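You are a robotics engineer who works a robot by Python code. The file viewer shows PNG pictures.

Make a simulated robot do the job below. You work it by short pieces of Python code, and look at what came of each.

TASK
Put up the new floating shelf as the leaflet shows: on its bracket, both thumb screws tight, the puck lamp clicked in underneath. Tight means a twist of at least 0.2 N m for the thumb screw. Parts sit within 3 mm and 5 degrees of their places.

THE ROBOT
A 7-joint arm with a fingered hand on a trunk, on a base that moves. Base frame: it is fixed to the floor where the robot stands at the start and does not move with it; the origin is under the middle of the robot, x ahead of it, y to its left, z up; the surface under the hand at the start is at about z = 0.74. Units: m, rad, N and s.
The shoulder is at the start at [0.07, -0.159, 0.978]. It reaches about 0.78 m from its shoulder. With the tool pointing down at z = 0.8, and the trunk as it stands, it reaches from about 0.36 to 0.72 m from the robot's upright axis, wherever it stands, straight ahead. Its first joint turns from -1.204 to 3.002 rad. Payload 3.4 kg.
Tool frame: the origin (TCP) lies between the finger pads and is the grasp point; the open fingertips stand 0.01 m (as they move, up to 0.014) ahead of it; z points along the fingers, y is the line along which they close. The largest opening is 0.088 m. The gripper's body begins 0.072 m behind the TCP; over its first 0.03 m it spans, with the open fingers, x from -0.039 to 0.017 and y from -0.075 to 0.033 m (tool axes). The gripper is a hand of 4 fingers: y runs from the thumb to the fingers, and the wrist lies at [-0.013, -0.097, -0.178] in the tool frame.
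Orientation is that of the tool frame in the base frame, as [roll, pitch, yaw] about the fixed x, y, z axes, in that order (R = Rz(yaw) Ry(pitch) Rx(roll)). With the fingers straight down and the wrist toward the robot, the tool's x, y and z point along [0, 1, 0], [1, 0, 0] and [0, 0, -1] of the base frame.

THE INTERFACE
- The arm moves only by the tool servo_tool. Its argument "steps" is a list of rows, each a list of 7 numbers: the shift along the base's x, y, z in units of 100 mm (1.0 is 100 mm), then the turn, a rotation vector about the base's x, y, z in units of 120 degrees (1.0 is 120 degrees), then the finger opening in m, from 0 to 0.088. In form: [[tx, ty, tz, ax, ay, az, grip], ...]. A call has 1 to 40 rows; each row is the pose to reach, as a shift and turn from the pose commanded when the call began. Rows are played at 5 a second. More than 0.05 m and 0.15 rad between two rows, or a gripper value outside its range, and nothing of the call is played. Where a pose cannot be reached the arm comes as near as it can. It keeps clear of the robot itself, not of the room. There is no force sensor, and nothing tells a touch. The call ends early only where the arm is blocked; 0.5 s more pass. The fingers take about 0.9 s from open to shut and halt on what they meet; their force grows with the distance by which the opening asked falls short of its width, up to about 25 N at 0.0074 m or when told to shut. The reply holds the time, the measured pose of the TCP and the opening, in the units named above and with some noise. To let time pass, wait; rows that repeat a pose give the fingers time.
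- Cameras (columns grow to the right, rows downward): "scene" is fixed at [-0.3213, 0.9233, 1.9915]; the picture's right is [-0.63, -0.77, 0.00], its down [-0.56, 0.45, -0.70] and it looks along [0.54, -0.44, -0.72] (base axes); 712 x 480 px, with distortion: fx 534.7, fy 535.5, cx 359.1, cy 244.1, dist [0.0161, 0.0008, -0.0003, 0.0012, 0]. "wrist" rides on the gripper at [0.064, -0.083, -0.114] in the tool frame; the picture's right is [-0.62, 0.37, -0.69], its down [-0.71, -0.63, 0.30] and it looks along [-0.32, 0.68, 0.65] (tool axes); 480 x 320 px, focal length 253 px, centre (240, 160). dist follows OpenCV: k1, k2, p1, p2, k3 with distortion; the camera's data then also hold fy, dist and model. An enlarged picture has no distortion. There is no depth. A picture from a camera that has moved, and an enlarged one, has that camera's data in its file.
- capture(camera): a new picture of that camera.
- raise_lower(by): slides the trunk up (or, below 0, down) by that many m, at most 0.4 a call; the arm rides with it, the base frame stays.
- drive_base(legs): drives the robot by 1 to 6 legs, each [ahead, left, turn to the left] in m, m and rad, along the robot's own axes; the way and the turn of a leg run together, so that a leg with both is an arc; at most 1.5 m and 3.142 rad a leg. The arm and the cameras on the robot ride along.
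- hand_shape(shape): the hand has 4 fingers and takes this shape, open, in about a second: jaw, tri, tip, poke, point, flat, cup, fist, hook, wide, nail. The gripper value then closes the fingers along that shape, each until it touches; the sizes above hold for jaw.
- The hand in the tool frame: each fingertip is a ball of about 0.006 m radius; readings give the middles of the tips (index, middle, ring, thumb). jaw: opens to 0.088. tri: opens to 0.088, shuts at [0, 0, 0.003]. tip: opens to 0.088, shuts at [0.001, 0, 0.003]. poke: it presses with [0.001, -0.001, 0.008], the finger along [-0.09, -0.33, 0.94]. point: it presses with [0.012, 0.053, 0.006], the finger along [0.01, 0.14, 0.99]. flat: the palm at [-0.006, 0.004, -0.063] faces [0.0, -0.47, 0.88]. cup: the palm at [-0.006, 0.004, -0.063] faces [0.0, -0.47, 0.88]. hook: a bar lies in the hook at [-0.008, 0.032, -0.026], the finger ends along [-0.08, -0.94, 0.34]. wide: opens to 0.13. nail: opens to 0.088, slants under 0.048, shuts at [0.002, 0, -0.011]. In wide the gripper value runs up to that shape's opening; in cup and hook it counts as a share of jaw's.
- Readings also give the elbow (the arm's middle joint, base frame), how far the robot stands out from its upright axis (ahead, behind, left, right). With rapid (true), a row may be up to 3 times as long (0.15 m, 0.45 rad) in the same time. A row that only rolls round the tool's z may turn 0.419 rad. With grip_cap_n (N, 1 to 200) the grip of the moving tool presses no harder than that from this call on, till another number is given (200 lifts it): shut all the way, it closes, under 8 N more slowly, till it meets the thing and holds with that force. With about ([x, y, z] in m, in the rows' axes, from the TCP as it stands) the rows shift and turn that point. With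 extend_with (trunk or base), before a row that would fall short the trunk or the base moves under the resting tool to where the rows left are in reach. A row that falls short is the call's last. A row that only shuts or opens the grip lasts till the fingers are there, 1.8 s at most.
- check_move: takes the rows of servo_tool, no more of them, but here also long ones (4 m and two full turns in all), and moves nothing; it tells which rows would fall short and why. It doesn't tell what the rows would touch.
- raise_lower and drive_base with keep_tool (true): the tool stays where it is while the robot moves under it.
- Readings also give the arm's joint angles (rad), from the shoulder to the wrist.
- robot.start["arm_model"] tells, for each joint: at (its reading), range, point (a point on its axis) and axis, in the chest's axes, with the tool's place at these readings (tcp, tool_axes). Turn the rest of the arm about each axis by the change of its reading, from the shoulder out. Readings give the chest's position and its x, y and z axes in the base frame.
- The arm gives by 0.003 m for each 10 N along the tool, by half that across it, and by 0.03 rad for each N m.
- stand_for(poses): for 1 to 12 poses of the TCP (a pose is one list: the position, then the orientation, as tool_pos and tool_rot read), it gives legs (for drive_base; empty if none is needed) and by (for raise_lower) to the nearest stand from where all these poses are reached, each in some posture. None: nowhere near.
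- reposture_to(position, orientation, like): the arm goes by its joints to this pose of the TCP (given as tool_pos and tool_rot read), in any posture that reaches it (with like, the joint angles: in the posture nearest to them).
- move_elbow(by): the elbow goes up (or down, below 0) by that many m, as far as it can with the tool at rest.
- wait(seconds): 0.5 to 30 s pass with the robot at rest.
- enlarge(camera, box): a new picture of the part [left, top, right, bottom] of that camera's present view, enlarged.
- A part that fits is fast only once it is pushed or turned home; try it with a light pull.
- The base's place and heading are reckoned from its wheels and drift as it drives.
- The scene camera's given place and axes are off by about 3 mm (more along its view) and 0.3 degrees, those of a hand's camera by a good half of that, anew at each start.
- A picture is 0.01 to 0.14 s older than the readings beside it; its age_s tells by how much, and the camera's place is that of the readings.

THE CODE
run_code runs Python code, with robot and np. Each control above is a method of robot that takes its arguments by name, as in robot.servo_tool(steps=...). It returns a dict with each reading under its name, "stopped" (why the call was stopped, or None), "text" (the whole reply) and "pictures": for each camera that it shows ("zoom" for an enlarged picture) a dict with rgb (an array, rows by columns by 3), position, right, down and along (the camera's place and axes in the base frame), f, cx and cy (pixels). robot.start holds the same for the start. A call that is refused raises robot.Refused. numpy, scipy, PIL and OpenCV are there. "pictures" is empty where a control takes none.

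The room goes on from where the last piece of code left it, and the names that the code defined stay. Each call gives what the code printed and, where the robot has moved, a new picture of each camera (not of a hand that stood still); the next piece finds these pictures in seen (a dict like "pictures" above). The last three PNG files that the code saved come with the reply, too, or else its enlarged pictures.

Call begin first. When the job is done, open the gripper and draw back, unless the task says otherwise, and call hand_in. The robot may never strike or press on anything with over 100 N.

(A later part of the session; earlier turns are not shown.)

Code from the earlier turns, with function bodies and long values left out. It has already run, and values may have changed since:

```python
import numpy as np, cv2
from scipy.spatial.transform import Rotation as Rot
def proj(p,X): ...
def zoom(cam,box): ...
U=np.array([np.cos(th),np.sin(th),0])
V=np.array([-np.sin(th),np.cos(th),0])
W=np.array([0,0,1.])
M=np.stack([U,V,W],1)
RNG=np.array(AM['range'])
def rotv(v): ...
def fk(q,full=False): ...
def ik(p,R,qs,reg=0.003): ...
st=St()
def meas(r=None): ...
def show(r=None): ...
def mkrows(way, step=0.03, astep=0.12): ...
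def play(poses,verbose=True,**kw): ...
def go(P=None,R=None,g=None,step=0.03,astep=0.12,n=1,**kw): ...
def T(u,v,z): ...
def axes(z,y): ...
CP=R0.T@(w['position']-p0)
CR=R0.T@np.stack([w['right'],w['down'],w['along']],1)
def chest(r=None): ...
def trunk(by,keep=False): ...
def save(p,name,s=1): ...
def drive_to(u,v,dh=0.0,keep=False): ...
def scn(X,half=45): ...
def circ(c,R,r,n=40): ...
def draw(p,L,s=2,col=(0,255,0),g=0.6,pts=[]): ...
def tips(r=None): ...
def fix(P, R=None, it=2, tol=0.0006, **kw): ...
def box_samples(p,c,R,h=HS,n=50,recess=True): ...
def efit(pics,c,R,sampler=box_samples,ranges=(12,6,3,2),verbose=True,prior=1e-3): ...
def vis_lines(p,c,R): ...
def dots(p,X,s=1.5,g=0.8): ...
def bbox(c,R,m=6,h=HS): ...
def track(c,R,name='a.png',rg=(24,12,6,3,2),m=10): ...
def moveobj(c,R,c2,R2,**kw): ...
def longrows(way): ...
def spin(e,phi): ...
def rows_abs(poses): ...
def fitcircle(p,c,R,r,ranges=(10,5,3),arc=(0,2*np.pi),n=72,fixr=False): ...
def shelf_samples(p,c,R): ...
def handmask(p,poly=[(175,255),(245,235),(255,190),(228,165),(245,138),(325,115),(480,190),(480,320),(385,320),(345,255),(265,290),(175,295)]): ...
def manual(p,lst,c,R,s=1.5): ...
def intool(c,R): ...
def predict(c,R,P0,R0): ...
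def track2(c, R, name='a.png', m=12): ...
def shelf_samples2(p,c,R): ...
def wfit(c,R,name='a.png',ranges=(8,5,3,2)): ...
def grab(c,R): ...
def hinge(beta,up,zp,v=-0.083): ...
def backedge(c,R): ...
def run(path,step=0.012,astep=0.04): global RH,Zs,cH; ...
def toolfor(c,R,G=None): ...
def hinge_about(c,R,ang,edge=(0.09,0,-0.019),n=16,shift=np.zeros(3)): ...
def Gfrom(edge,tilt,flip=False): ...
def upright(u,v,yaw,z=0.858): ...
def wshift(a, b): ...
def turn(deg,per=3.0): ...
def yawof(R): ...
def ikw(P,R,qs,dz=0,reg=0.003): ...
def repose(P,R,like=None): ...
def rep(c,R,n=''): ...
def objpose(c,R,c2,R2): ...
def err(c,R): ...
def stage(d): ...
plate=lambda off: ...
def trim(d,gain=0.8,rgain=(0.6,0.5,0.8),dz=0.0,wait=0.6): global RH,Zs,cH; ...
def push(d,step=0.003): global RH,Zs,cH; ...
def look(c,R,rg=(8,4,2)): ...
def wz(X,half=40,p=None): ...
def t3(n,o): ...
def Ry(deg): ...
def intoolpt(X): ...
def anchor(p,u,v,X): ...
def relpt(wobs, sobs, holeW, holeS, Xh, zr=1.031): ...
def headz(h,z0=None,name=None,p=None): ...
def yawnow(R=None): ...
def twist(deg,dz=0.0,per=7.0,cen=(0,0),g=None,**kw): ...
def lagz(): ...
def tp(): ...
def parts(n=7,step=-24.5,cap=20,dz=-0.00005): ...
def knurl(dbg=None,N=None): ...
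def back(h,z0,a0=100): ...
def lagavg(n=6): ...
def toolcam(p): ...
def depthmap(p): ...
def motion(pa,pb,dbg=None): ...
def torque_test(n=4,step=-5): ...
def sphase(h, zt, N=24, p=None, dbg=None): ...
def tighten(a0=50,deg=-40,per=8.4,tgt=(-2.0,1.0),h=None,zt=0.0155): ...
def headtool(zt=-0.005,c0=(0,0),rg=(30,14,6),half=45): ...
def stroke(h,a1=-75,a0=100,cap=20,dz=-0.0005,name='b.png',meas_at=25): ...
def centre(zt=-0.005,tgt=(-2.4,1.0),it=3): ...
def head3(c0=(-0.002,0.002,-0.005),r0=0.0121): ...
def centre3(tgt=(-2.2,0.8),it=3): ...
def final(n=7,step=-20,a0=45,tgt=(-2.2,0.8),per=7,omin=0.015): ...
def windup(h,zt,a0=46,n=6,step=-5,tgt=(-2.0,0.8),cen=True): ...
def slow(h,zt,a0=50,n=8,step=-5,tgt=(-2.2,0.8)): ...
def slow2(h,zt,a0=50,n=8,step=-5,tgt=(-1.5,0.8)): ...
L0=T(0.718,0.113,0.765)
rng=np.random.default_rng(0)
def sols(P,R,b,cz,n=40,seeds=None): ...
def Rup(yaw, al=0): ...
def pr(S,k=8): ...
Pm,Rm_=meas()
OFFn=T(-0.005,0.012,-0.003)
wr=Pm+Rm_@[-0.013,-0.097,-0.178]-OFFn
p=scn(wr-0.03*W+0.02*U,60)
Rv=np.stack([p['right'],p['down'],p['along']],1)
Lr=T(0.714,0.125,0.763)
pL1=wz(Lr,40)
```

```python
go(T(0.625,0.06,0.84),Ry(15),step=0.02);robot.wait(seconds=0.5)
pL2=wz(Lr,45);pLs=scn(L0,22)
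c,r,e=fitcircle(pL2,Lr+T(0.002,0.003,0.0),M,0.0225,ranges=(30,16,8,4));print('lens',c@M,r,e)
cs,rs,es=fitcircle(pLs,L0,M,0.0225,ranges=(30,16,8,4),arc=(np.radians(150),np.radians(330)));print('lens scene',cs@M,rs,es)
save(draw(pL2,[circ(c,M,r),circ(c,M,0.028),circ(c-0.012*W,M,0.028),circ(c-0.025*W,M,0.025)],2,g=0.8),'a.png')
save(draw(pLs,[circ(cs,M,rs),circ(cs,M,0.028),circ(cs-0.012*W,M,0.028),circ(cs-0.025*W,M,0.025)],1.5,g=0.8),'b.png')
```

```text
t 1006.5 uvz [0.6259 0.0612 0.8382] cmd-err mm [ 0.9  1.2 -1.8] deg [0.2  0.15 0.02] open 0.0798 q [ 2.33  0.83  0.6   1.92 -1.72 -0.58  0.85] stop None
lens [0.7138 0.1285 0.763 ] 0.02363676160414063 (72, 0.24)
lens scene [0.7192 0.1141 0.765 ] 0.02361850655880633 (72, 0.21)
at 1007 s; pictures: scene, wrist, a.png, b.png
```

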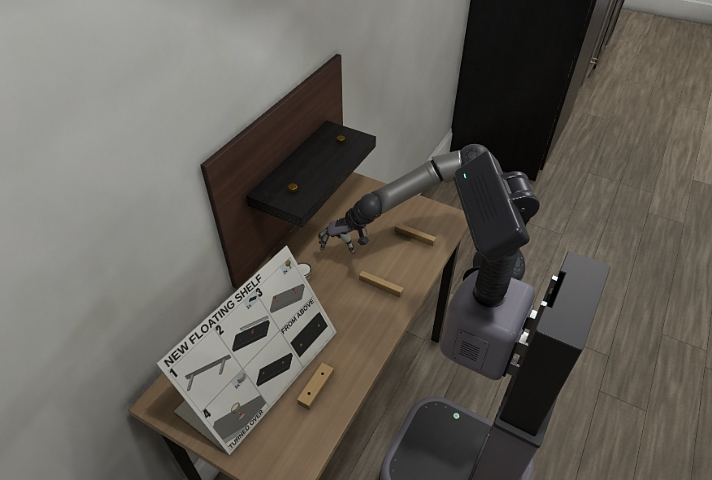

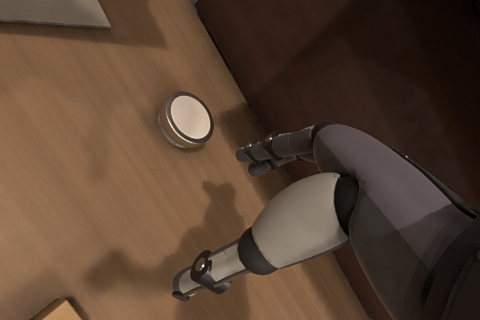

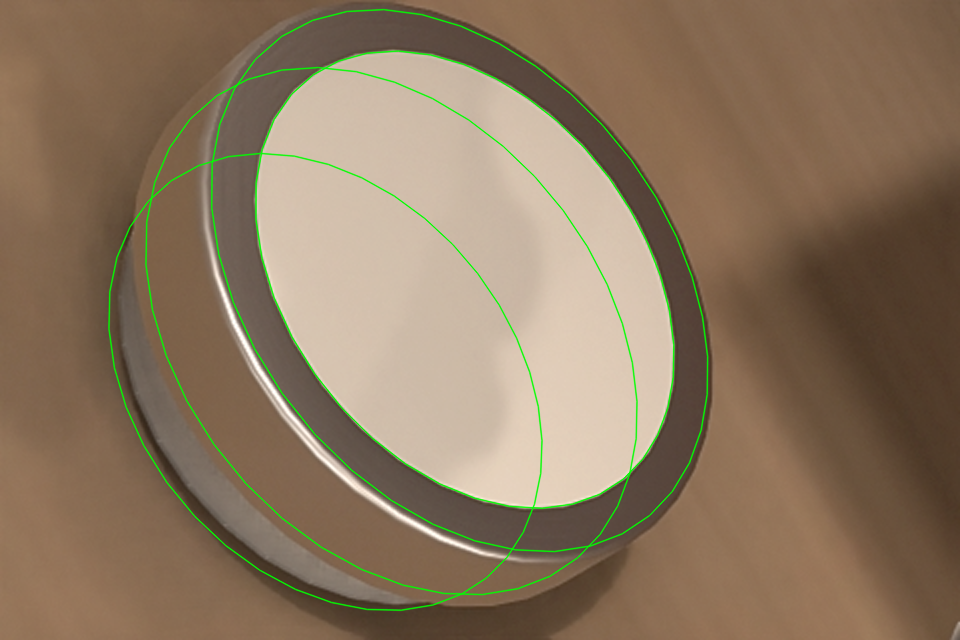

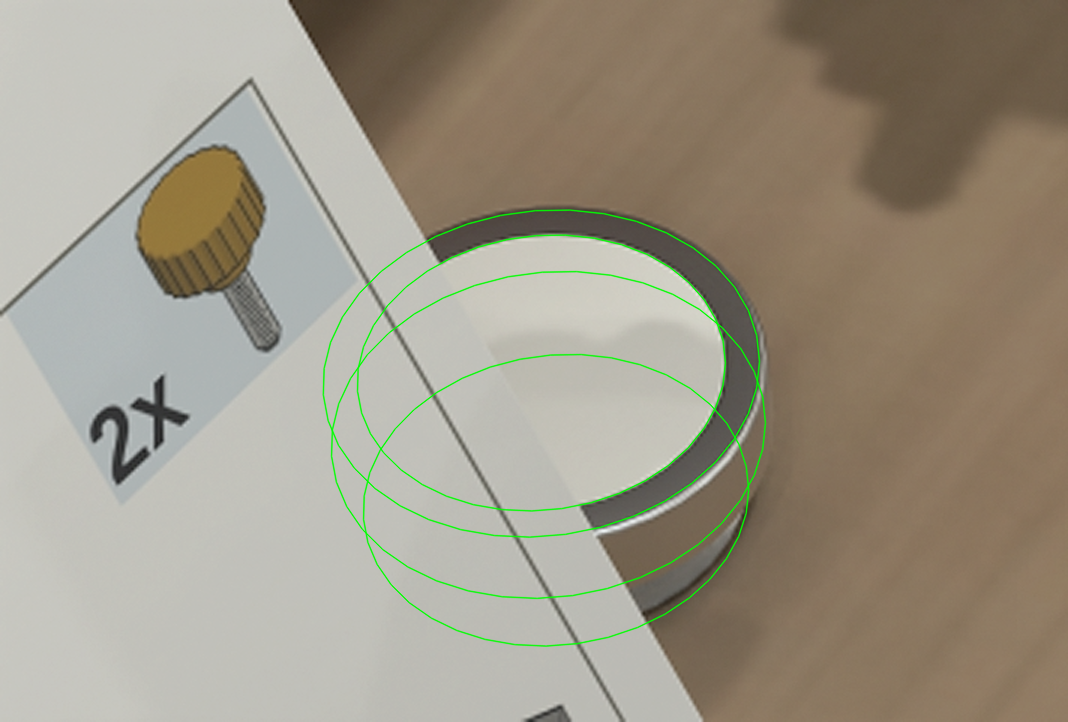

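```python
Lr=c.copy();Ls=cs.copy()
r=robot.move_elbow(by=-0.08);st.r=r;show();print(np.array(st.r['elbow'])@M)
Pg=Lr-Ry(10)@[-0.0015,0.0015,0]
go(T(0.63,0.125,0.80),Ry(10),0.08,step=0.02,verbose=False);fix(T(0.63,(Pg@M)[1],0.787),Ry(10),it=1)
go(st.P+(Pg@U-meas()[0]@U)*U,step=0.015);print(np.array(st.r['elbow'])@M)
def lamptool(zt,c0=(0,0),rg=(24,12,6,3),arc=(0,2*np.pi)):
    c0=np.array([c0[0],c0[1],zt]);q=proj(toolcam(dict(f=252.7,cx=240,cy=160)),c0);half=84
    p=toolcam(zoom('wrist',[q[0]-half,q[1]-half*2/3,q[0]+half,q[1]+half*2/3]))
    c,r,e=fitcircle(p,c0,np.eye(3),0.02362,ranges=rg,fixr=False,arc=arc);c2=CP+(c-CP)*0.02362/r
    return (c2*1000).round(1),e,draw(p,[circ(c,np.eye(3),r)],2,g=0.8)
r=lamptool(0.024,(-0.0015,0.0015));print(r[:2]);save(r[2],'a.png')
save(scn(T(0.67,0.1,0.9),70),'b.png')
```

```text
t 1008.3 uvz [0.6251 0.0619 0.8376] cmd-err mm [ 0.1  1.9 -2.4] deg [-0.05  0.2   0.2 ] open 0.0798 q [ 1.95  1.03  1.13  1.93 -1.86 -0.88  0.75] stop None
[ 0.3206 -0.164   1.0637]
t 1010.5 uvz [0.6272 0.1301 0.7855] cmd-err mm [-1.5  0.7 -2.6] deg [-0.09  0.16  0.08] open 0.0798 q [ 1.81  0.8   1.12  1.91 -2.13 -0.91  1.19] stop None
t 1012.3 uvz [0.7157 0.1317 0.7867] cmd-err mm [ 2.2  2.3 -1.4] deg [0.01 0.3  0.08] open 0.0798 q [ 1.74  0.61  1.16  1.48 -1.92 -0.8   0.91] stop None
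[ 0.4051 -0.0773  1.05  ]
(array([-1.8, -1.7, 22.1]), (68, 0.05))
at 1012 s; pictures: scene, wrist, a.png, b.png
```

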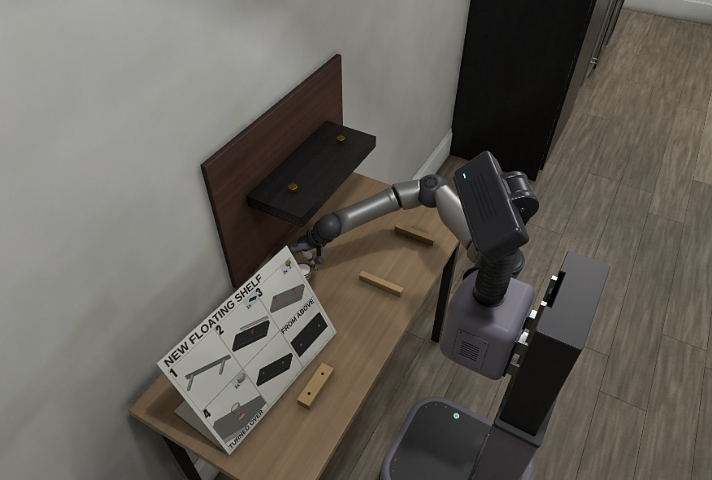

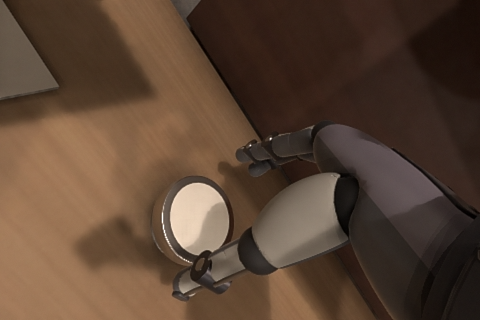

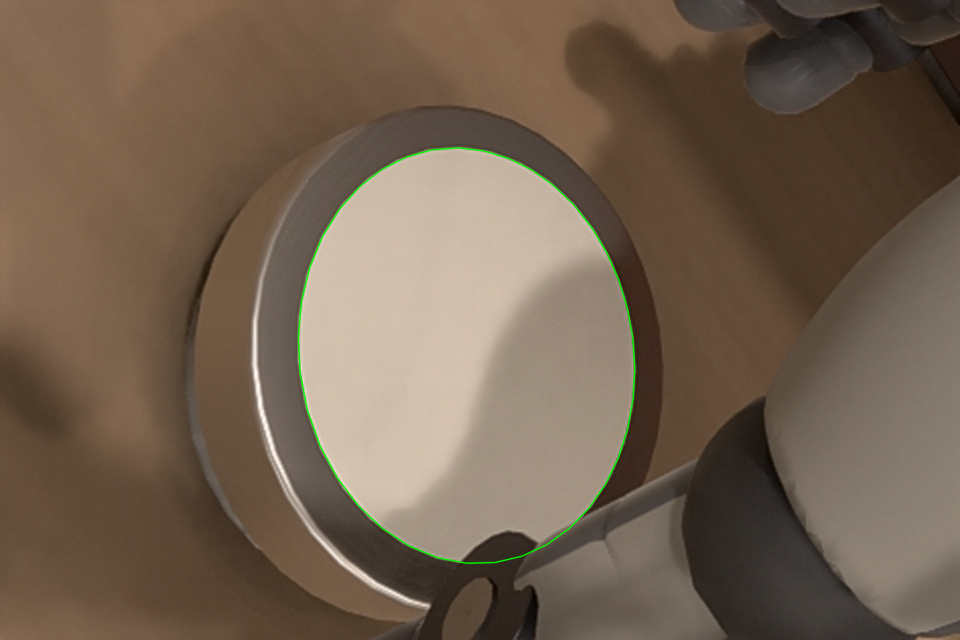

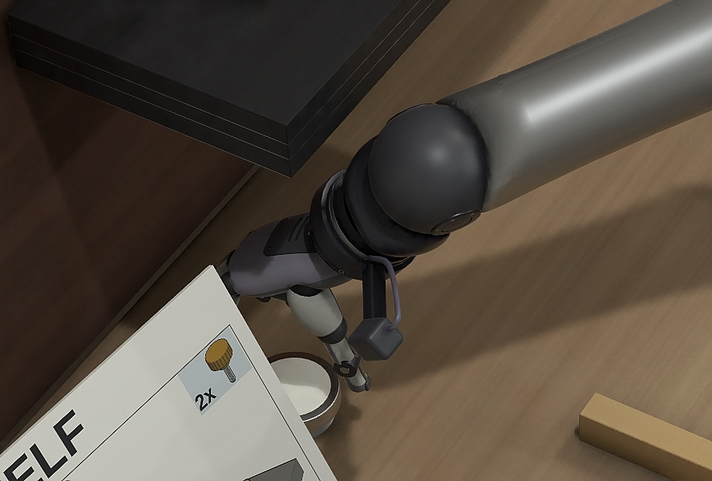

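```python
go(st.P+st.R@np.array([-0.6,-2.7,21.5])/1000,step=0.006);robot.wait(seconds=0.5)
r=lamptool(0.0,(-0.0012,0.001));print(r[:2])
d=(r[0]-[-1.2,1.0,-1.5])/1000;go(st.P+st.R@d*0.9,g=0.068,n=3);robot.wait(seconds=0.5)
r=lamptool(-0.0015,(-0.0012,0.001));print(r[:2],tp());save(r[2],'a.png');save(draw(scn(L0,20),[],1.5,g=0.7),'b.png')
```

```text
t 1013.5 uvz [0.7106 0.1286 0.7652] cmd-err mm [-0.5  0.1 -1.4] deg [ 0.03  0.18 -0.03] open 0.0798 q [ 1.71  0.61  1.14  1.48 -1.96 -0.77  0.95] stop None
(array([-0.8,  1.3,  0. ]), (64, 0.15))
t 1015.8 uvz [0.7111 0.1292 0.764 ] cmd-err mm [-0.2  0.4 -1.2] deg [-0.09  0.16  0.08] open 0.068 q [ 1.7   0.61  1.14  1.48 -1.97 -0.77  0.95] stop None
(array([-2. ,  1.9, -1.9]), (63, 0.1)) [[7.1, 40.1, 2.4], [-7.1, 40.3, 3.6], [0.0, -39.5, 2.4]]
at 1016 s; pictures: scene, wrist, a.png, b.png
```

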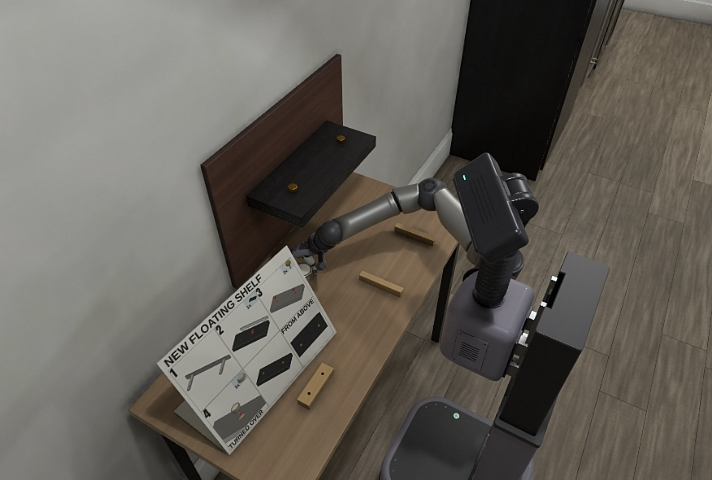

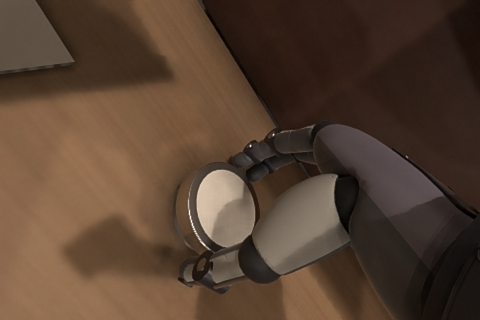

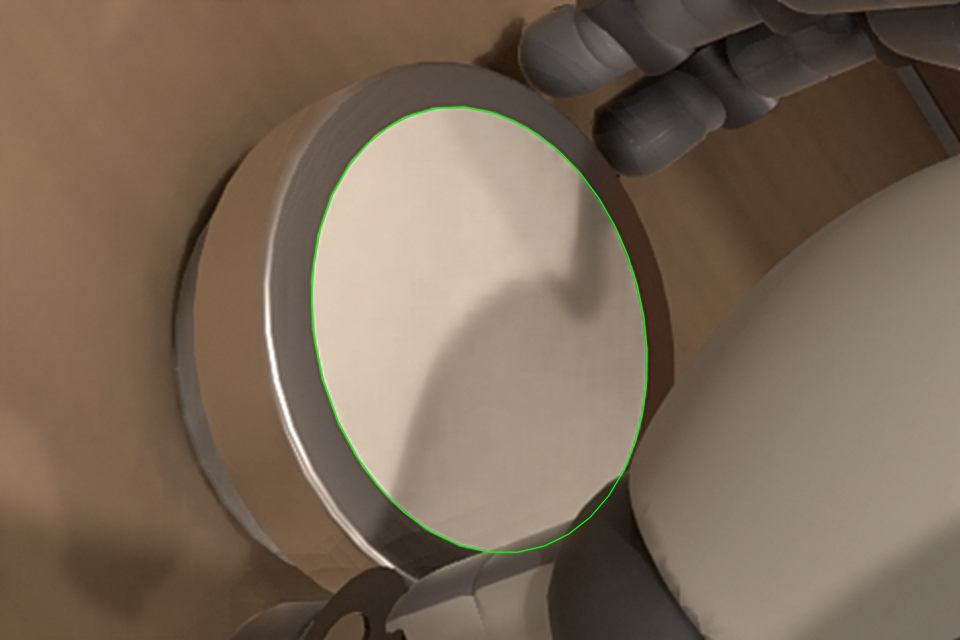

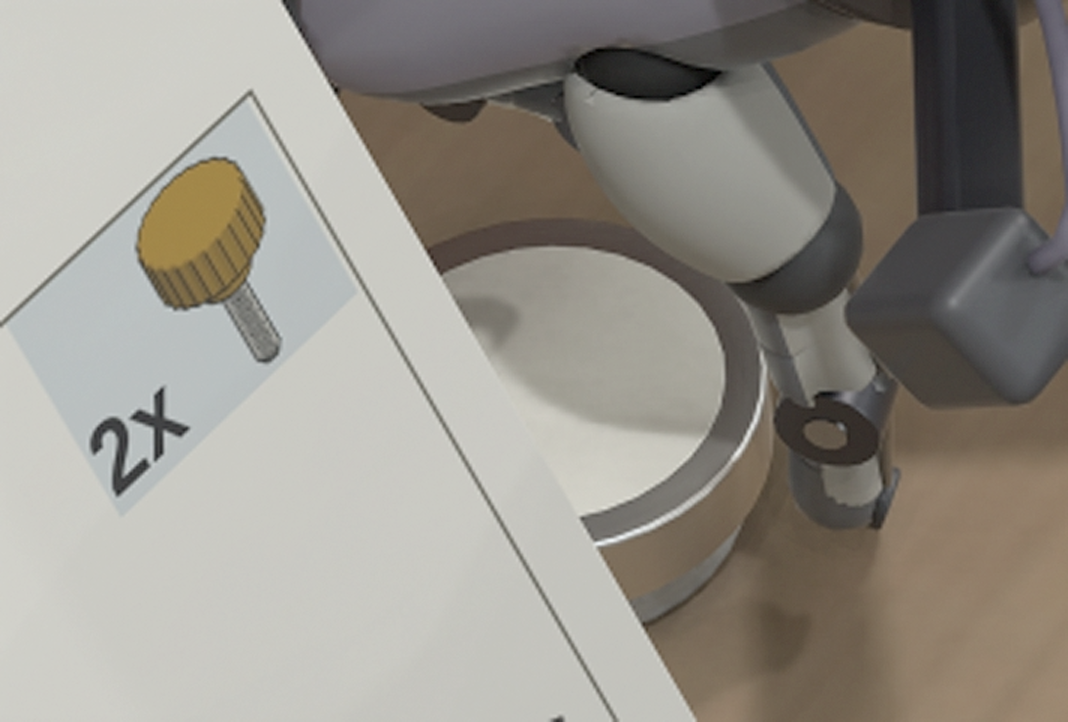

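```python
go(st.P-0.0005*W+st.R@[-0.0006,0.0005,0],n=2,verbose=False)
play(mkrows([(None,None,0.06,2),(None,None,0.054,3),(None,None,0.0,1),(None,None,0.0,1)]),grip_cap_n=200);print(tp())
r=lamptool(-0.0015,(-0.0012,0.001));print(r[:2]);save(r[2],'a.png');save(draw(scn(L0,20),[],1.5,g=0.7),'b.png')
```

```text
t 1019.3 uvz [0.7111 0.13   0.7635] cmd-err mm [-0.8  1.7 -1.2] deg [0.03 0.18 0.08] open 0.0446 q [ 1.7   0.61  1.14  1.48 -1.97 -0.77  0.96] stop None
[[7.2, 31.9, 3.1], [-7.1, 30.7, 2.7], [0.4, -30.7, 3.0]]
(array([-1.9,  2.5, -1.9]), (63, 0.18))
at 1019 s; pictures: scene, wrist, a.png, b.png
```

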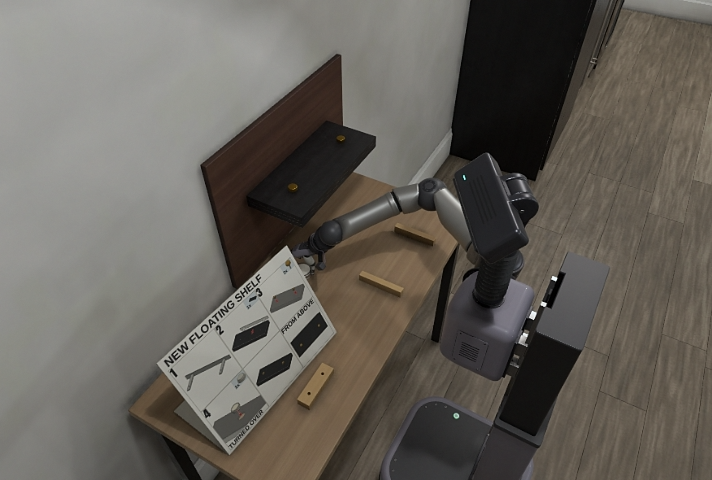

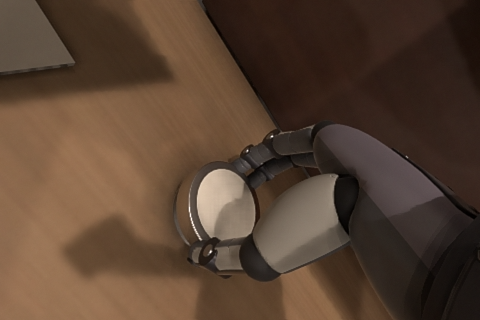

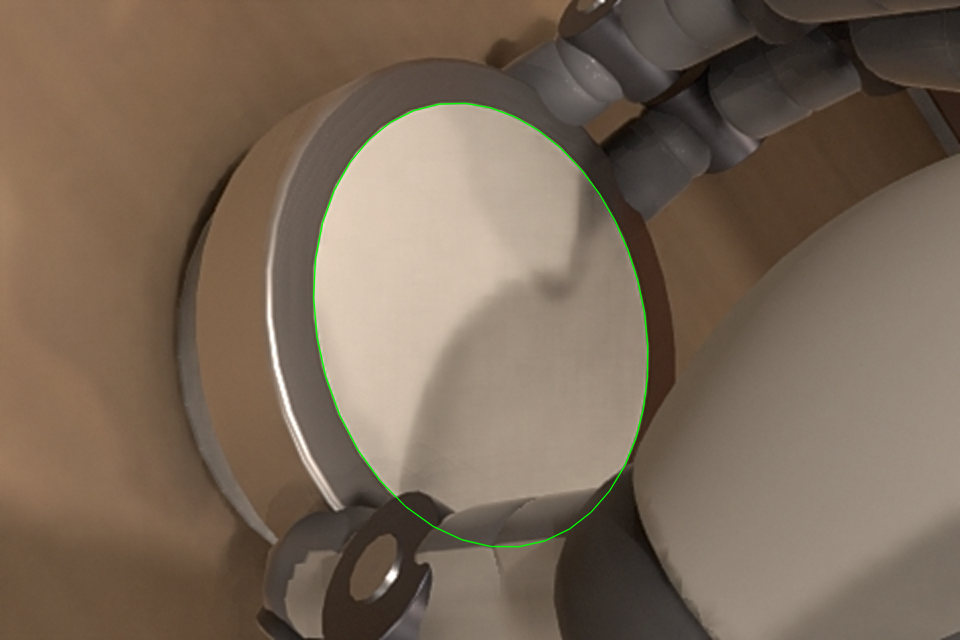

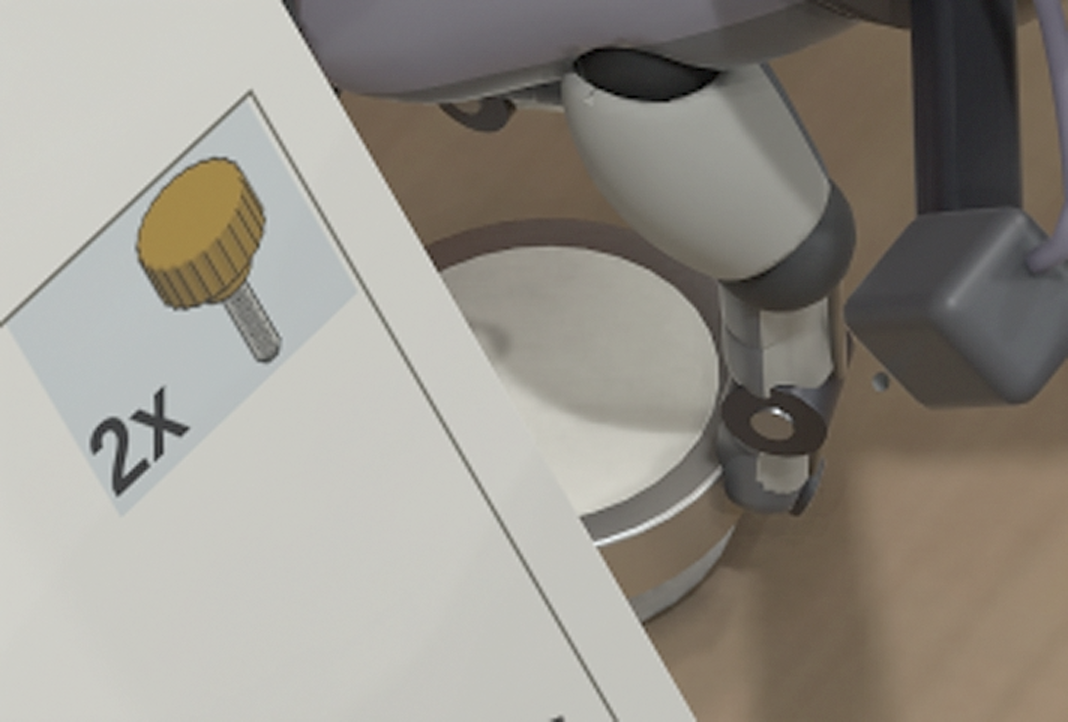

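```python
st.r=robot.wait(seconds=1.0);print(st.r['text'])
go(st.P+0.008*W,step=0.004);print(tp())
r=lamptool(-0.0015,(-0.0012,0.001));print(r[:2]);save(r[2],'a.png');save(draw(scn(L0,20),[],1.5,g=0.7),'b.png')
```

```text
time: 1020.3
tool_pos: [0.6106, 0.387, 0.7633]
tool_rot: [3.14, -0.004, 2.124]
opening: 0.0439
shape: tri
fingertips: [[0.0072, 0.0319, 0.0031], [-0.0071, 0.0307, 0.0027], [-0.021, -0.0035, -0.0542], [0.0004, -0.0307, 0.003]]
joint angles: [1.705, 0.607, 1.141, 1.482, -1.972, -0.768, 0.955]
elbow: [0.4043, 0.0785, 1.0349]
trunk travel left (down, up): [-0.64, 0.2]
robot x, y, heading: [0.0047, 0.2376, 0.372]
stands out: [0.677, 0.244, 0.263, 0.374]
chest position: [0.0069, 0.2408, 1.0124]
chest axes: [[0.9313, 0.3642, -0.0009], [-0.3642, 0.9313, 0.001], [0.0012, -0.0006, 1.0]]
t 1021.0 uvz [0.711  0.1299 0.7709] cmd-err mm [-0.8  1.6 -1.8] deg [-0.09  0.16  0.08] open 0.0438 q [ 1.72  0.61  1.14  1.49 -1.95 -0.78  0.94] stop None
[[7.2, 31.9, 3.1], [-7.7, 31.9, 3.5], [0.4, -30.7, 3.0]]
(array([-2.2,  2.7, -1.7]), (65, 0.24))
at 1021 s; pictures: scene, wrist, a.png, b.png
```

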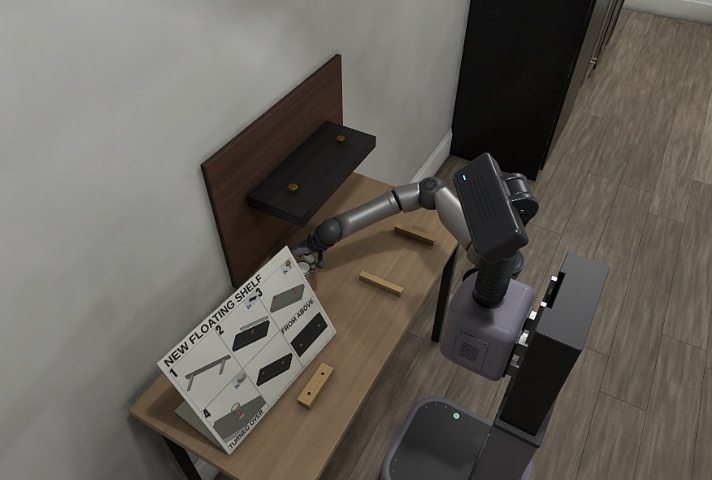

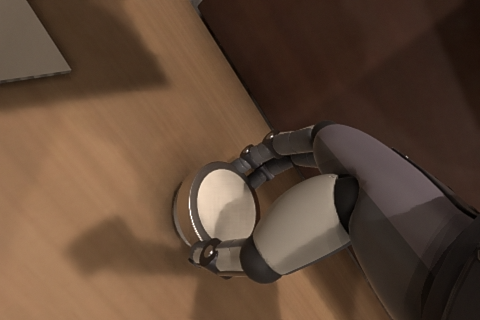

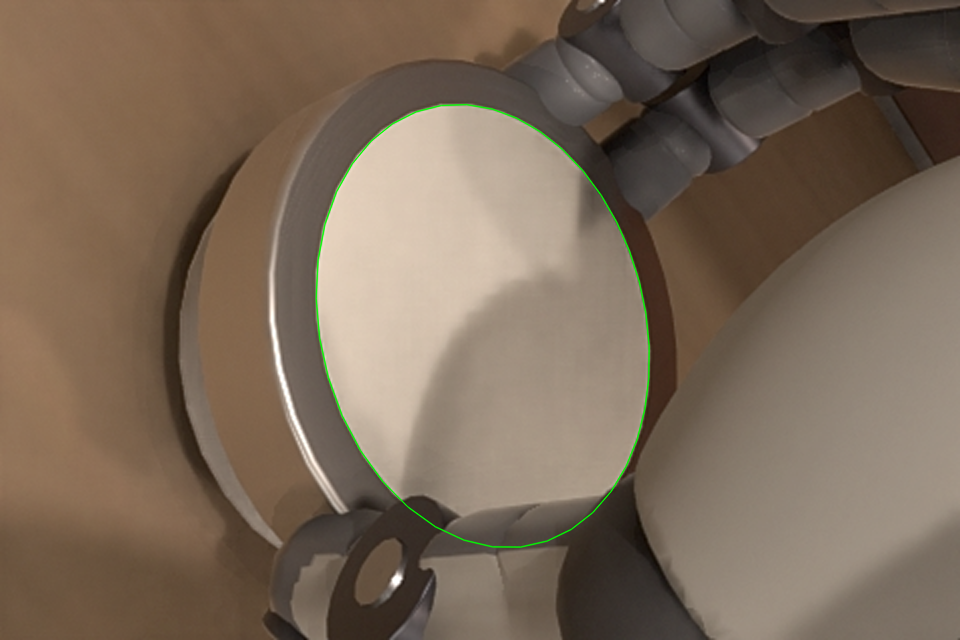

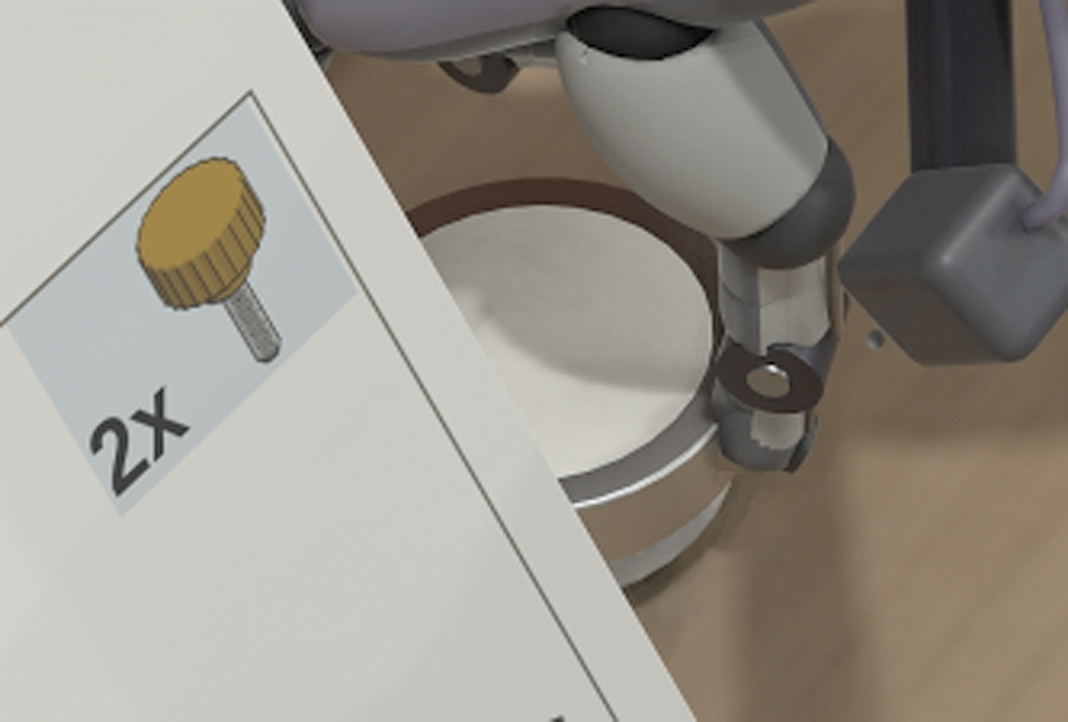

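```python
p=scn(L0+0.008*W,20);cs2,rs2,es=fitcircle(p,Ls+0.008*W,M,0.0236,ranges=(20,10,5,3),arc=(np.radians(150),np.radians(330)));print(cs2@M,rs2,es)
Pm,Rm_=meas();Rv=np.stack([p['right'],p['down'],p['along']],1)
th_=np.array(st.r['fingertips'][3]);lines=[circ(cs2,M,0.0293),circ(cs2-0.0125*W,M,0.0293)]
for dz in (0.0,0.005):lines.append(circ(cs2+Rm_@np.array([th_[0]+0.001,th_[1]-0.0015,dz]),Rv,0.006))
save(draw(p,lines,1.5,g=0.7),'b.png')
pw=toolcam(zoom('wrist',[160,130,310,290]));Rw=CR
ft=np.array(st.r['fingertips']);c=np.array([-2.2,2.7,-1.7])/1000
save(draw(pw,[circ(ft[i],Rw,0.006) for i in (0,1,3)]+[circ(c,np.eye(3),0.0293),circ(c+[0,0,0.0125],np.eye(3),0.0293),circ(c+[0,0,0.0235],np.eye(3),0.025)],2,g=0.7),'a.png')
```

```text
[0.7201 0.1147 0.773 ] 0.023635077037367717 (72, 0.22)
at 1021 s; pictures: b.png, a.png
```

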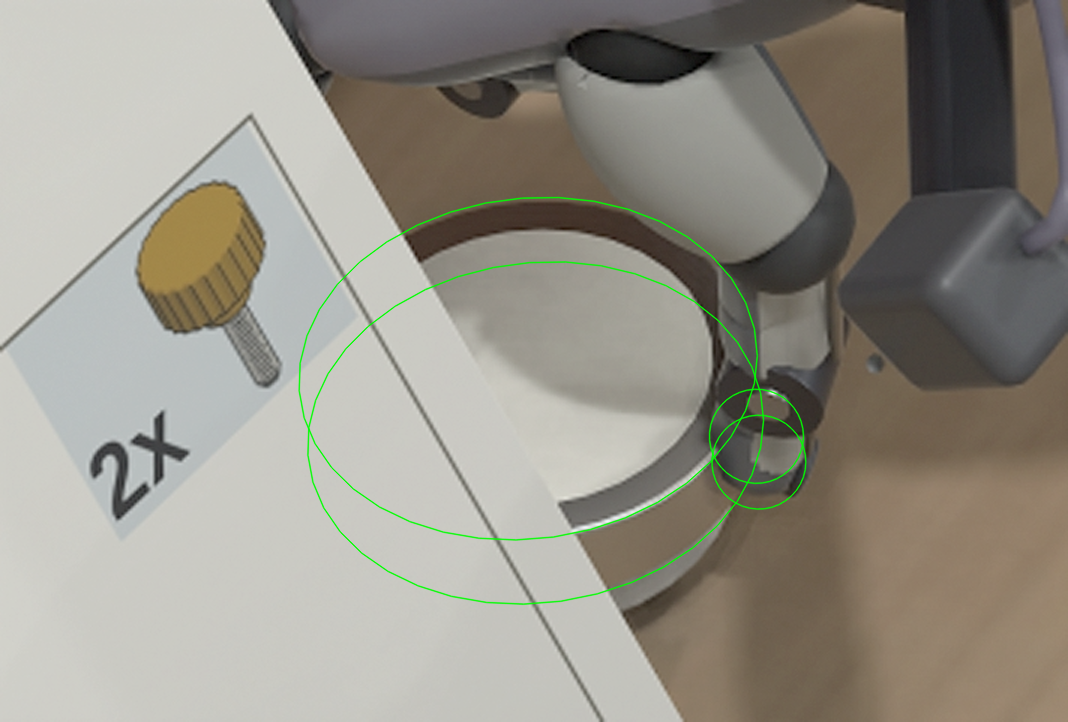

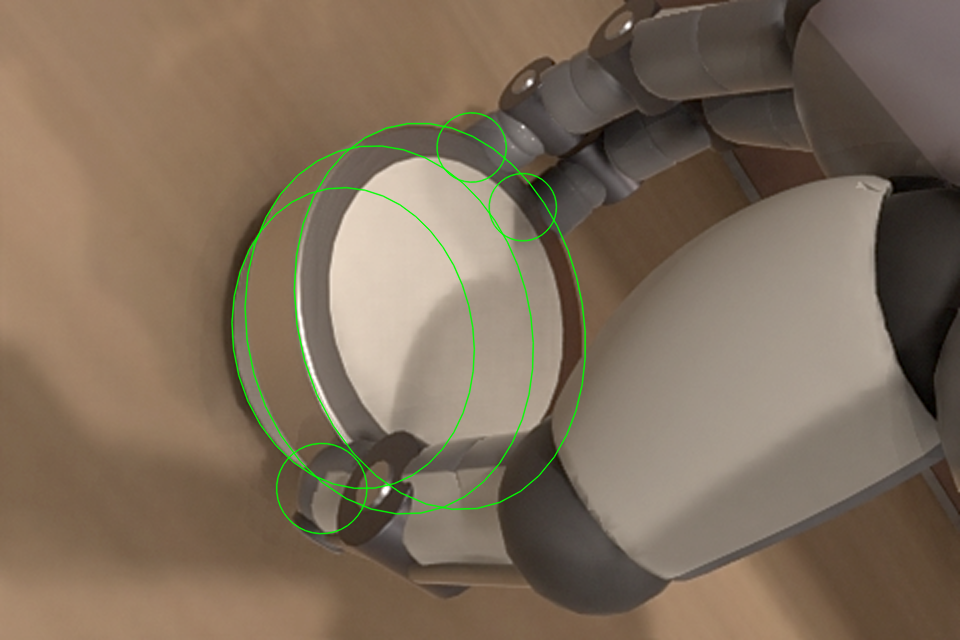

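```python
go(st.P-0.008*W,step=0.003,verbose=False)
st.g=0.045;play(mkrows([(None,None,0.068,4)]),verbose=False)
go(st.P-0.0022*W,n=2);robot.wait(seconds=0.5);r=lamptool(-0.004,(-0.0018,0.002));print(r[:2])
play(mkrows([(None,None,0.06,2),(None,None,0.054,3),(None,None,0.0,1),(None,None,0.0,1)]),grip_cap_n=200);print(tp())
r=lamptool(-0.004,(-0.0018,0.002));print(r[:2])
go(st.P+0.010*W,step=0.004);st.r=robot.wait(seconds=1.0);print(tp(),st.r['opening'])
r=lamptool(-0.004,(-0.0018,0.002));print(r[:2]);save(r[2],'a.png');save(draw(scn(L0+0.008*W,20),[],1.5,g=0.7),'b.png')
```

```text
t 1024.6 uvz [0.7107 0.1312 0.7616] cmd-err mm [-1.2  2.9 -0.9] deg [-0.09  0.16  0.08] open 0.0679 q [ 1.71  0.6   1.13  1.48 -1.97 -0.76  0.96] stop None
(array([-3.5,  2.1, -3.8]), (59, 0.1))
t 1027.3 uvz [0.7107 0.1313 0.7615] cmd-err mm [-1.1  3.  -1. ] deg [0.03 0.18 0.08] open 0.0447 q [ 1.71  0.6   1.13  1.48 -1.97 -0.76  0.96] stop None
[[7.1, 31.9, 3.0], [-8.3, 32.5, 3.4], [-0.1, -30.5, 3.6]]
(array([-3.9,  2.5, -4.3]), (55, 0.15))
t 1028.3 uvz [0.7108 0.1309 0.7715] cmd-err mm [-1.1  2.5 -1. ] deg [0.03 0.18 0.08] open 0.0441 q [ 1.73  0.61  1.14  1.49 -1.95 -0.78  0.95] stop None
[[7.1, 31.9, 3.0], [-8.3, 32.5, 3.4], [-0.1, -30.5, 3.6]] 0.0441
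(array([-3.8,  2.3, -4.4]), (57, 0.15))
at 1029 s; pictures: scene, wrist, a.png, b.png
```

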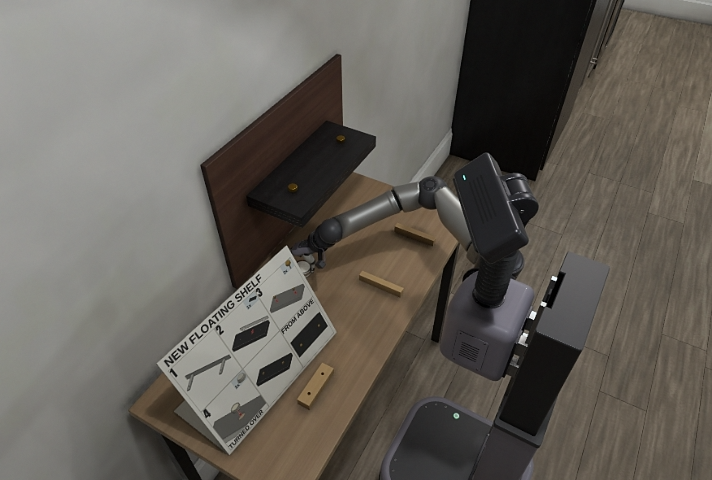

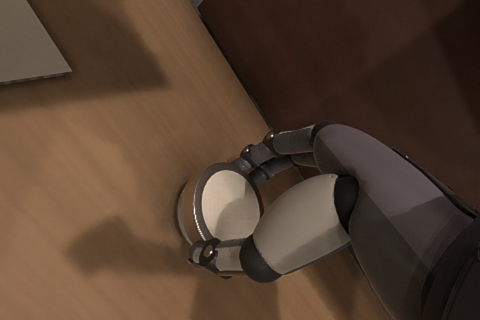

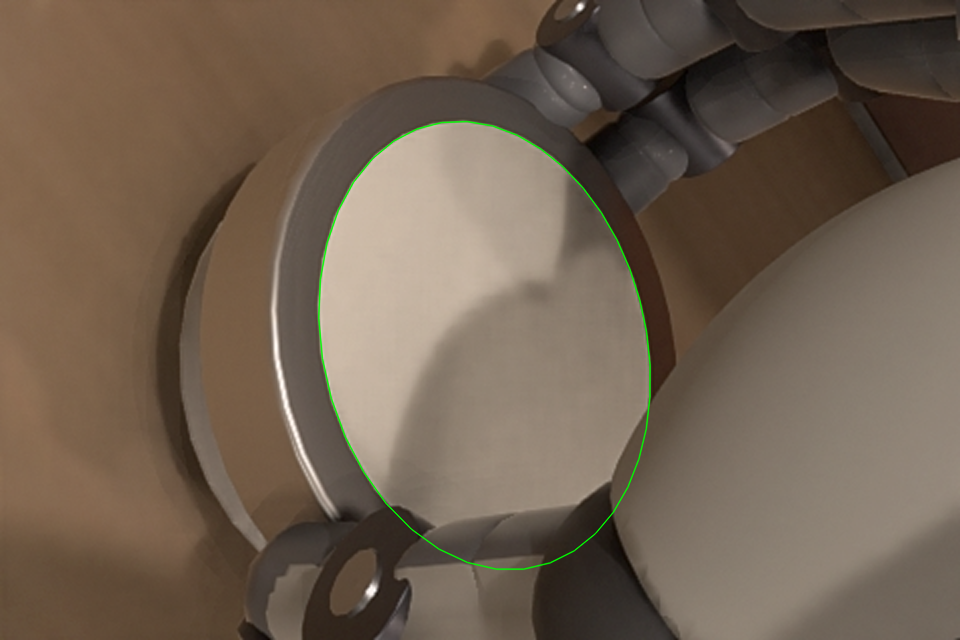

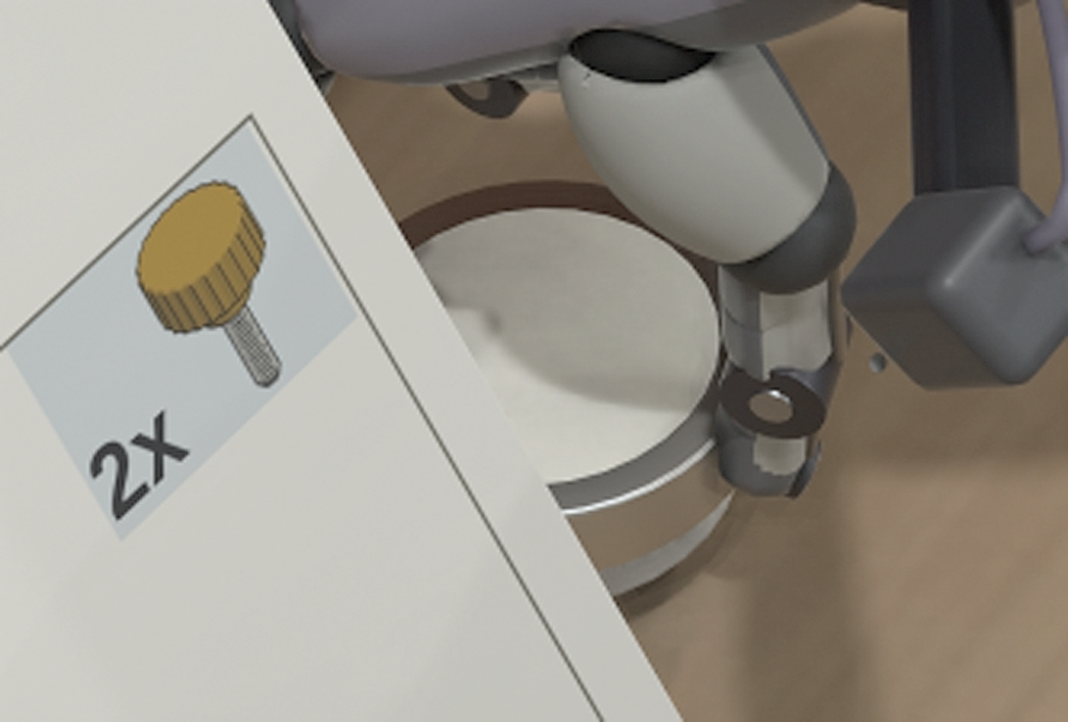

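```python
go(st.P-0.105*U,step=0.015,verbose=False);go(T(0.585,0.11,0.84),Ry(0),step=0.02)
drive_to(0.06,0.08);print(lamptool(-0.004,(-0.003,0.002))[:2])
WT=np.array([-0.013,-0.097,-0.178]);wr=st.P+st.R@WT;print('wrist',wr@M)
R0=st.R.copy();Rend=Rup(0)
rv=Rot.from_matrix(Rend@R0.T).as_rotvec();print(rv@M)
if rv@U<0:rv=rv/np.linalg.norm(rv)*(np.linalg.norm(rv)-2*np.pi)
wr1=T(0.455,-0.07,0.93);roll=[]
for s in np.linspace(0,1,31)[1:]:
    R=rotv(rv*s)@R0;w=wr+(wr1-wr)*s**2;roll.append((w-R@WT,R))
print([(p@M).round(2).tolist() for p,_ in roll[::5]])
print(robot.check_move(steps=rows_abs(roll))['text'])
q=np.array(st.r['joint angles'])
for P,R in roll[2::3]:
    q,e=ikw(P,R,q);print(q.round(2),round(e,4),((chest()[1]@fk(q,True)[2][3]+chest()[0])@M).round(2))
```

```text
t 1032.5 uvz [0.5837 0.111  0.8393] cmd-err mm [-1.3  1.  -0.7] deg [0.17 0.26 0.13] open 0.0443 q [ 1.93  0.93  1.16  2.13 -2.09 -1.14  1.34] stop None
t 1034.6 uvz [ 0.5519 -0.0189  0.8395] cmd-err mm [0. 0. 0.] deg [0. 0. 0.] open 0.0437 q [ 1.93  0.93  1.16  2.13 -2.09 -1.14  1.34] stop None
base (array([0.0559, 0.0849]), np.float64(-0.0029724354387524743))
(array([-3.9,  2.3, -4.3]), (55, 0.14))
wrist [ 0.456  -0.0343  1.0179]
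[ 3.1375  0.027  -0.0073]
[[0.55, -0.0, 0.84], [0.55, 0.08, 0.88], [0.55, 0.13, 0.95], [0.55, 0.13, 1.03], [0.55, 0.08, 1.09], [0.55, -0.0, 1.12]]
would fall short: row 21, 22, 23, 24, 25, 26, 27, 28, 29, 30 (row 21: joint 3, 5 at its end (1 is at the shoulder); short by 0.009 m and 0.07 rad; another posture of the arm reaches the last pose; with extend_with the robot looks for a place from which the rows are in reach)
fingertips at the last pose, as now bent (base frame): [[0.576, 0.134, 1.111], [0.57, 0.148, 1.111], [0.531, 0.147, 1.053], [0.515, 0.119, 1.11]]
[ 1.85  0.95  1.24  2.13 -2.07 -0.92  1.49] 0.0 [ 0.31 -0.29  1.06]
[ 1.77  0.96  1.32  2.13 -2.08 -0.71  1.65] 0.0 [ 0.31 -0.29  1.05]
[ 1.66  0.98  1.43  2.13 -2.17 -0.5   1.85] 0.0 [ 0.31 -0.29  1.03]
[ 1.44  0.99  1.65  2.13 -2.34 -0.34  2.1 ] 0.0001 [ 0.31 -0.29  1.  ]
[ 1.09  0.95  2.02  2.13 -2.53 -0.24  2.31] 0.0001 [ 0.3  -0.29  0.95]
[ 0.76  0.82  2.38  2.13 -2.62 -0.16  2.39] 0.0001 [ 0.29 -0.27  0.89]
[ 0.91  0.94  2.16  2.13 -1.29  0.34  1.31] 0.0004 [ 0.29 -0.29  0.92]
[ 0.82  0.93  2.23  2.12 -1.44  0.57  1.61] 0.0 [ 0.28 -0.29  0.91]
[ 0.72  0.92  2.29  2.11 -1.48  0.79  1.82] 0.0 [ 0.27 -0.28  0.89]
[ 0.62  0.9   2.36  2.09 -1.46  1.    1.99] 0.0 [ 0.26 -0.28  0.88]
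at 1035 s; pictures: scene, wrist, 1295_zoom.png
```

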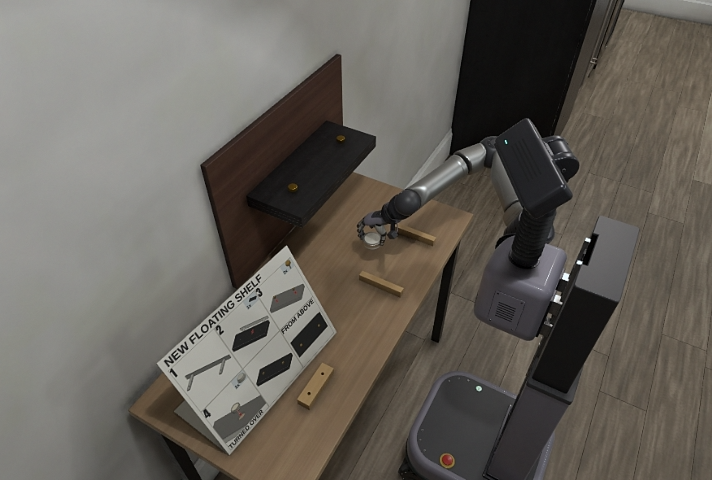

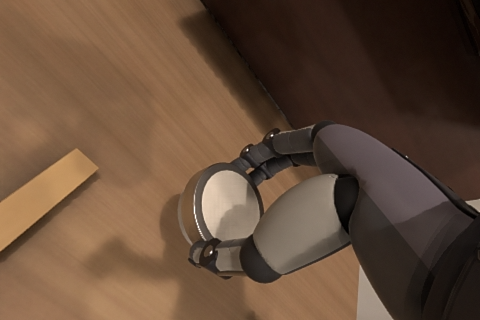

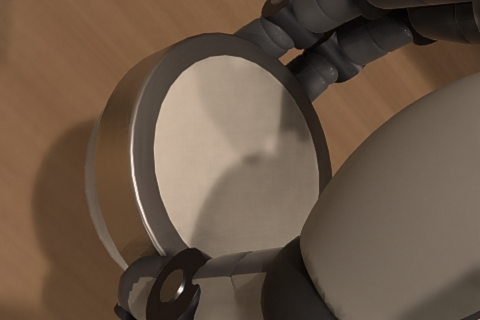

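```python
drive_to(-0.04,0.08)
q=np.array(st.r['joint angles']);Pt=T(0.50,-0.03,1.09)
q1,e=ikw(Pt,Rup(0),[1.5,0.9,1.5,2.0,-1.3,1.3,2.3]);print(q1.round(2),e)
c_,Rc=chest()
for s in np.linspace(0,1,9):
    a,b,pts=fk(q+(q1-q)*s,True);print(((Rc@a+c_)@M).round(2),((Rc@pts[3]+c_)@M).round(2),((Rc@pts[5]+c_)@M).round(2),((Rc@b)[:,2]@M).round(2))
```

```text
t 1036.1 uvz [ 0.4577 -0.0248  0.8399] cmd-err mm [0. 0. 0.] deg [0. 0. 0.] open 0.043 q [ 1.93  0.93  1.16  2.13 -2.09 -1.14  1.34] stop None
base (array([-0.0314,  0.0816]), np.float64(-0.0029724354387524743))
[ 1.36  0.79  1.47  1.86 -1.22  1.46  2.07] 1.683431739424521e-05
[ 0.46 -0.02  0.84] [ 0.22 -0.29  1.08] [ 0.36 -0.04  1.02] [-0.  0. -1.]
[0.45 0.05 0.84] [ 0.22 -0.28  1.07] [ 0.37 -0.04  1.01] [-0.08  0.37 -0.93]
[0.44 0.11 0.87] [ 0.23 -0.28  1.06] [ 0.37 -0.03  1.  ] [-0.16  0.69 -0.71]
[0.44 0.15 0.92] [ 0.23 -0.28  1.04] [ 0.38 -0.03  0.98] [-0.21  0.9  -0.38]
[0.44 0.17 0.98] [ 0.24 -0.27  1.03] [ 0.39 -0.03  0.97] [-0.21  0.98  0.02]
[0.46 0.15 1.03] [ 0.24 -0.27  1.02] [ 0.39 -0.02  0.96] [-0.16  0.9   0.41]
[0.48 0.11 1.08] [ 0.25 -0.27  1.  ] [ 0.4  -0.02  0.94] [-0.08  0.68  0.73]
[0.49 0.04 1.1 ] [ 0.25 -0.26  0.99] [ 0.4  -0.02  0.93] [-0.02  0.36  0.93]
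[ 0.5  -0.03  1.09] [ 0.25 -0.26  0.97] [ 0.4  -0.02  0.91] [0. 0. 1.]
at 1036 s; pictures: scene, wrist
```

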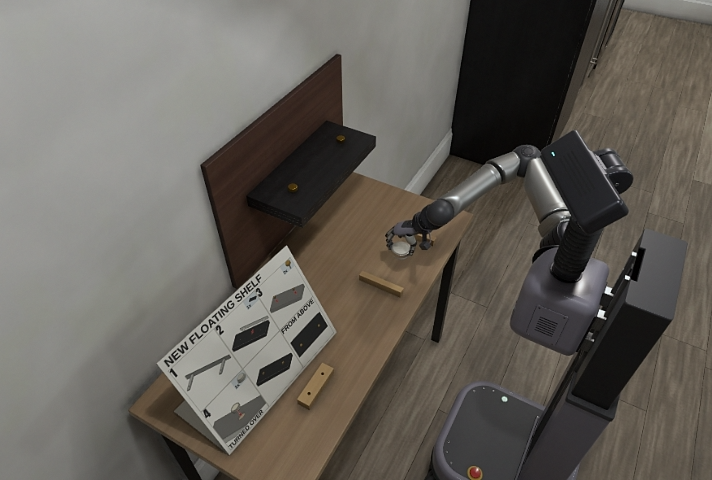

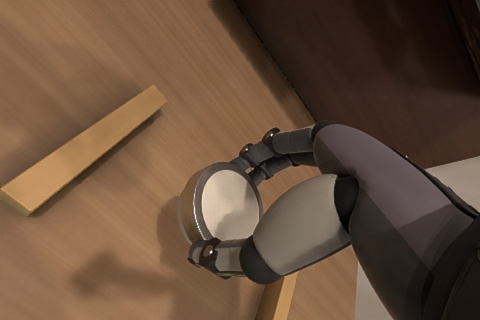

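```python
go(st.P+0.04*W,step=0.02,verbose=False)
repose(Pt,Rup(0),like=q1);print(tp(),np.array(st.r['elbow'])@M)
r=lamptool(-0.004,(-0.003,0.002));print(r[:2]);save(r[2],'a.png')
save(draw(scn(meas()[0]-T(-0.005,0.014,-0.003),28),[],1.5,g=0.8),'b.png')
```

```text
Traceback (most recent call last):
  File "code162", line 2, in <module>
    repose(Pt,Rup(0),like=q1);print(tp(),np.array(st.r['elbow'])@M)
    ~~~~~~^^^^^^^^^^^^^^^^^^^
  File "code72", line 5, in repose
    r=robot.reposture_to(**kw);st.r=r
Refused: it found no way there; nothing moved
at 1037 s; pictures: scene, wrist
```

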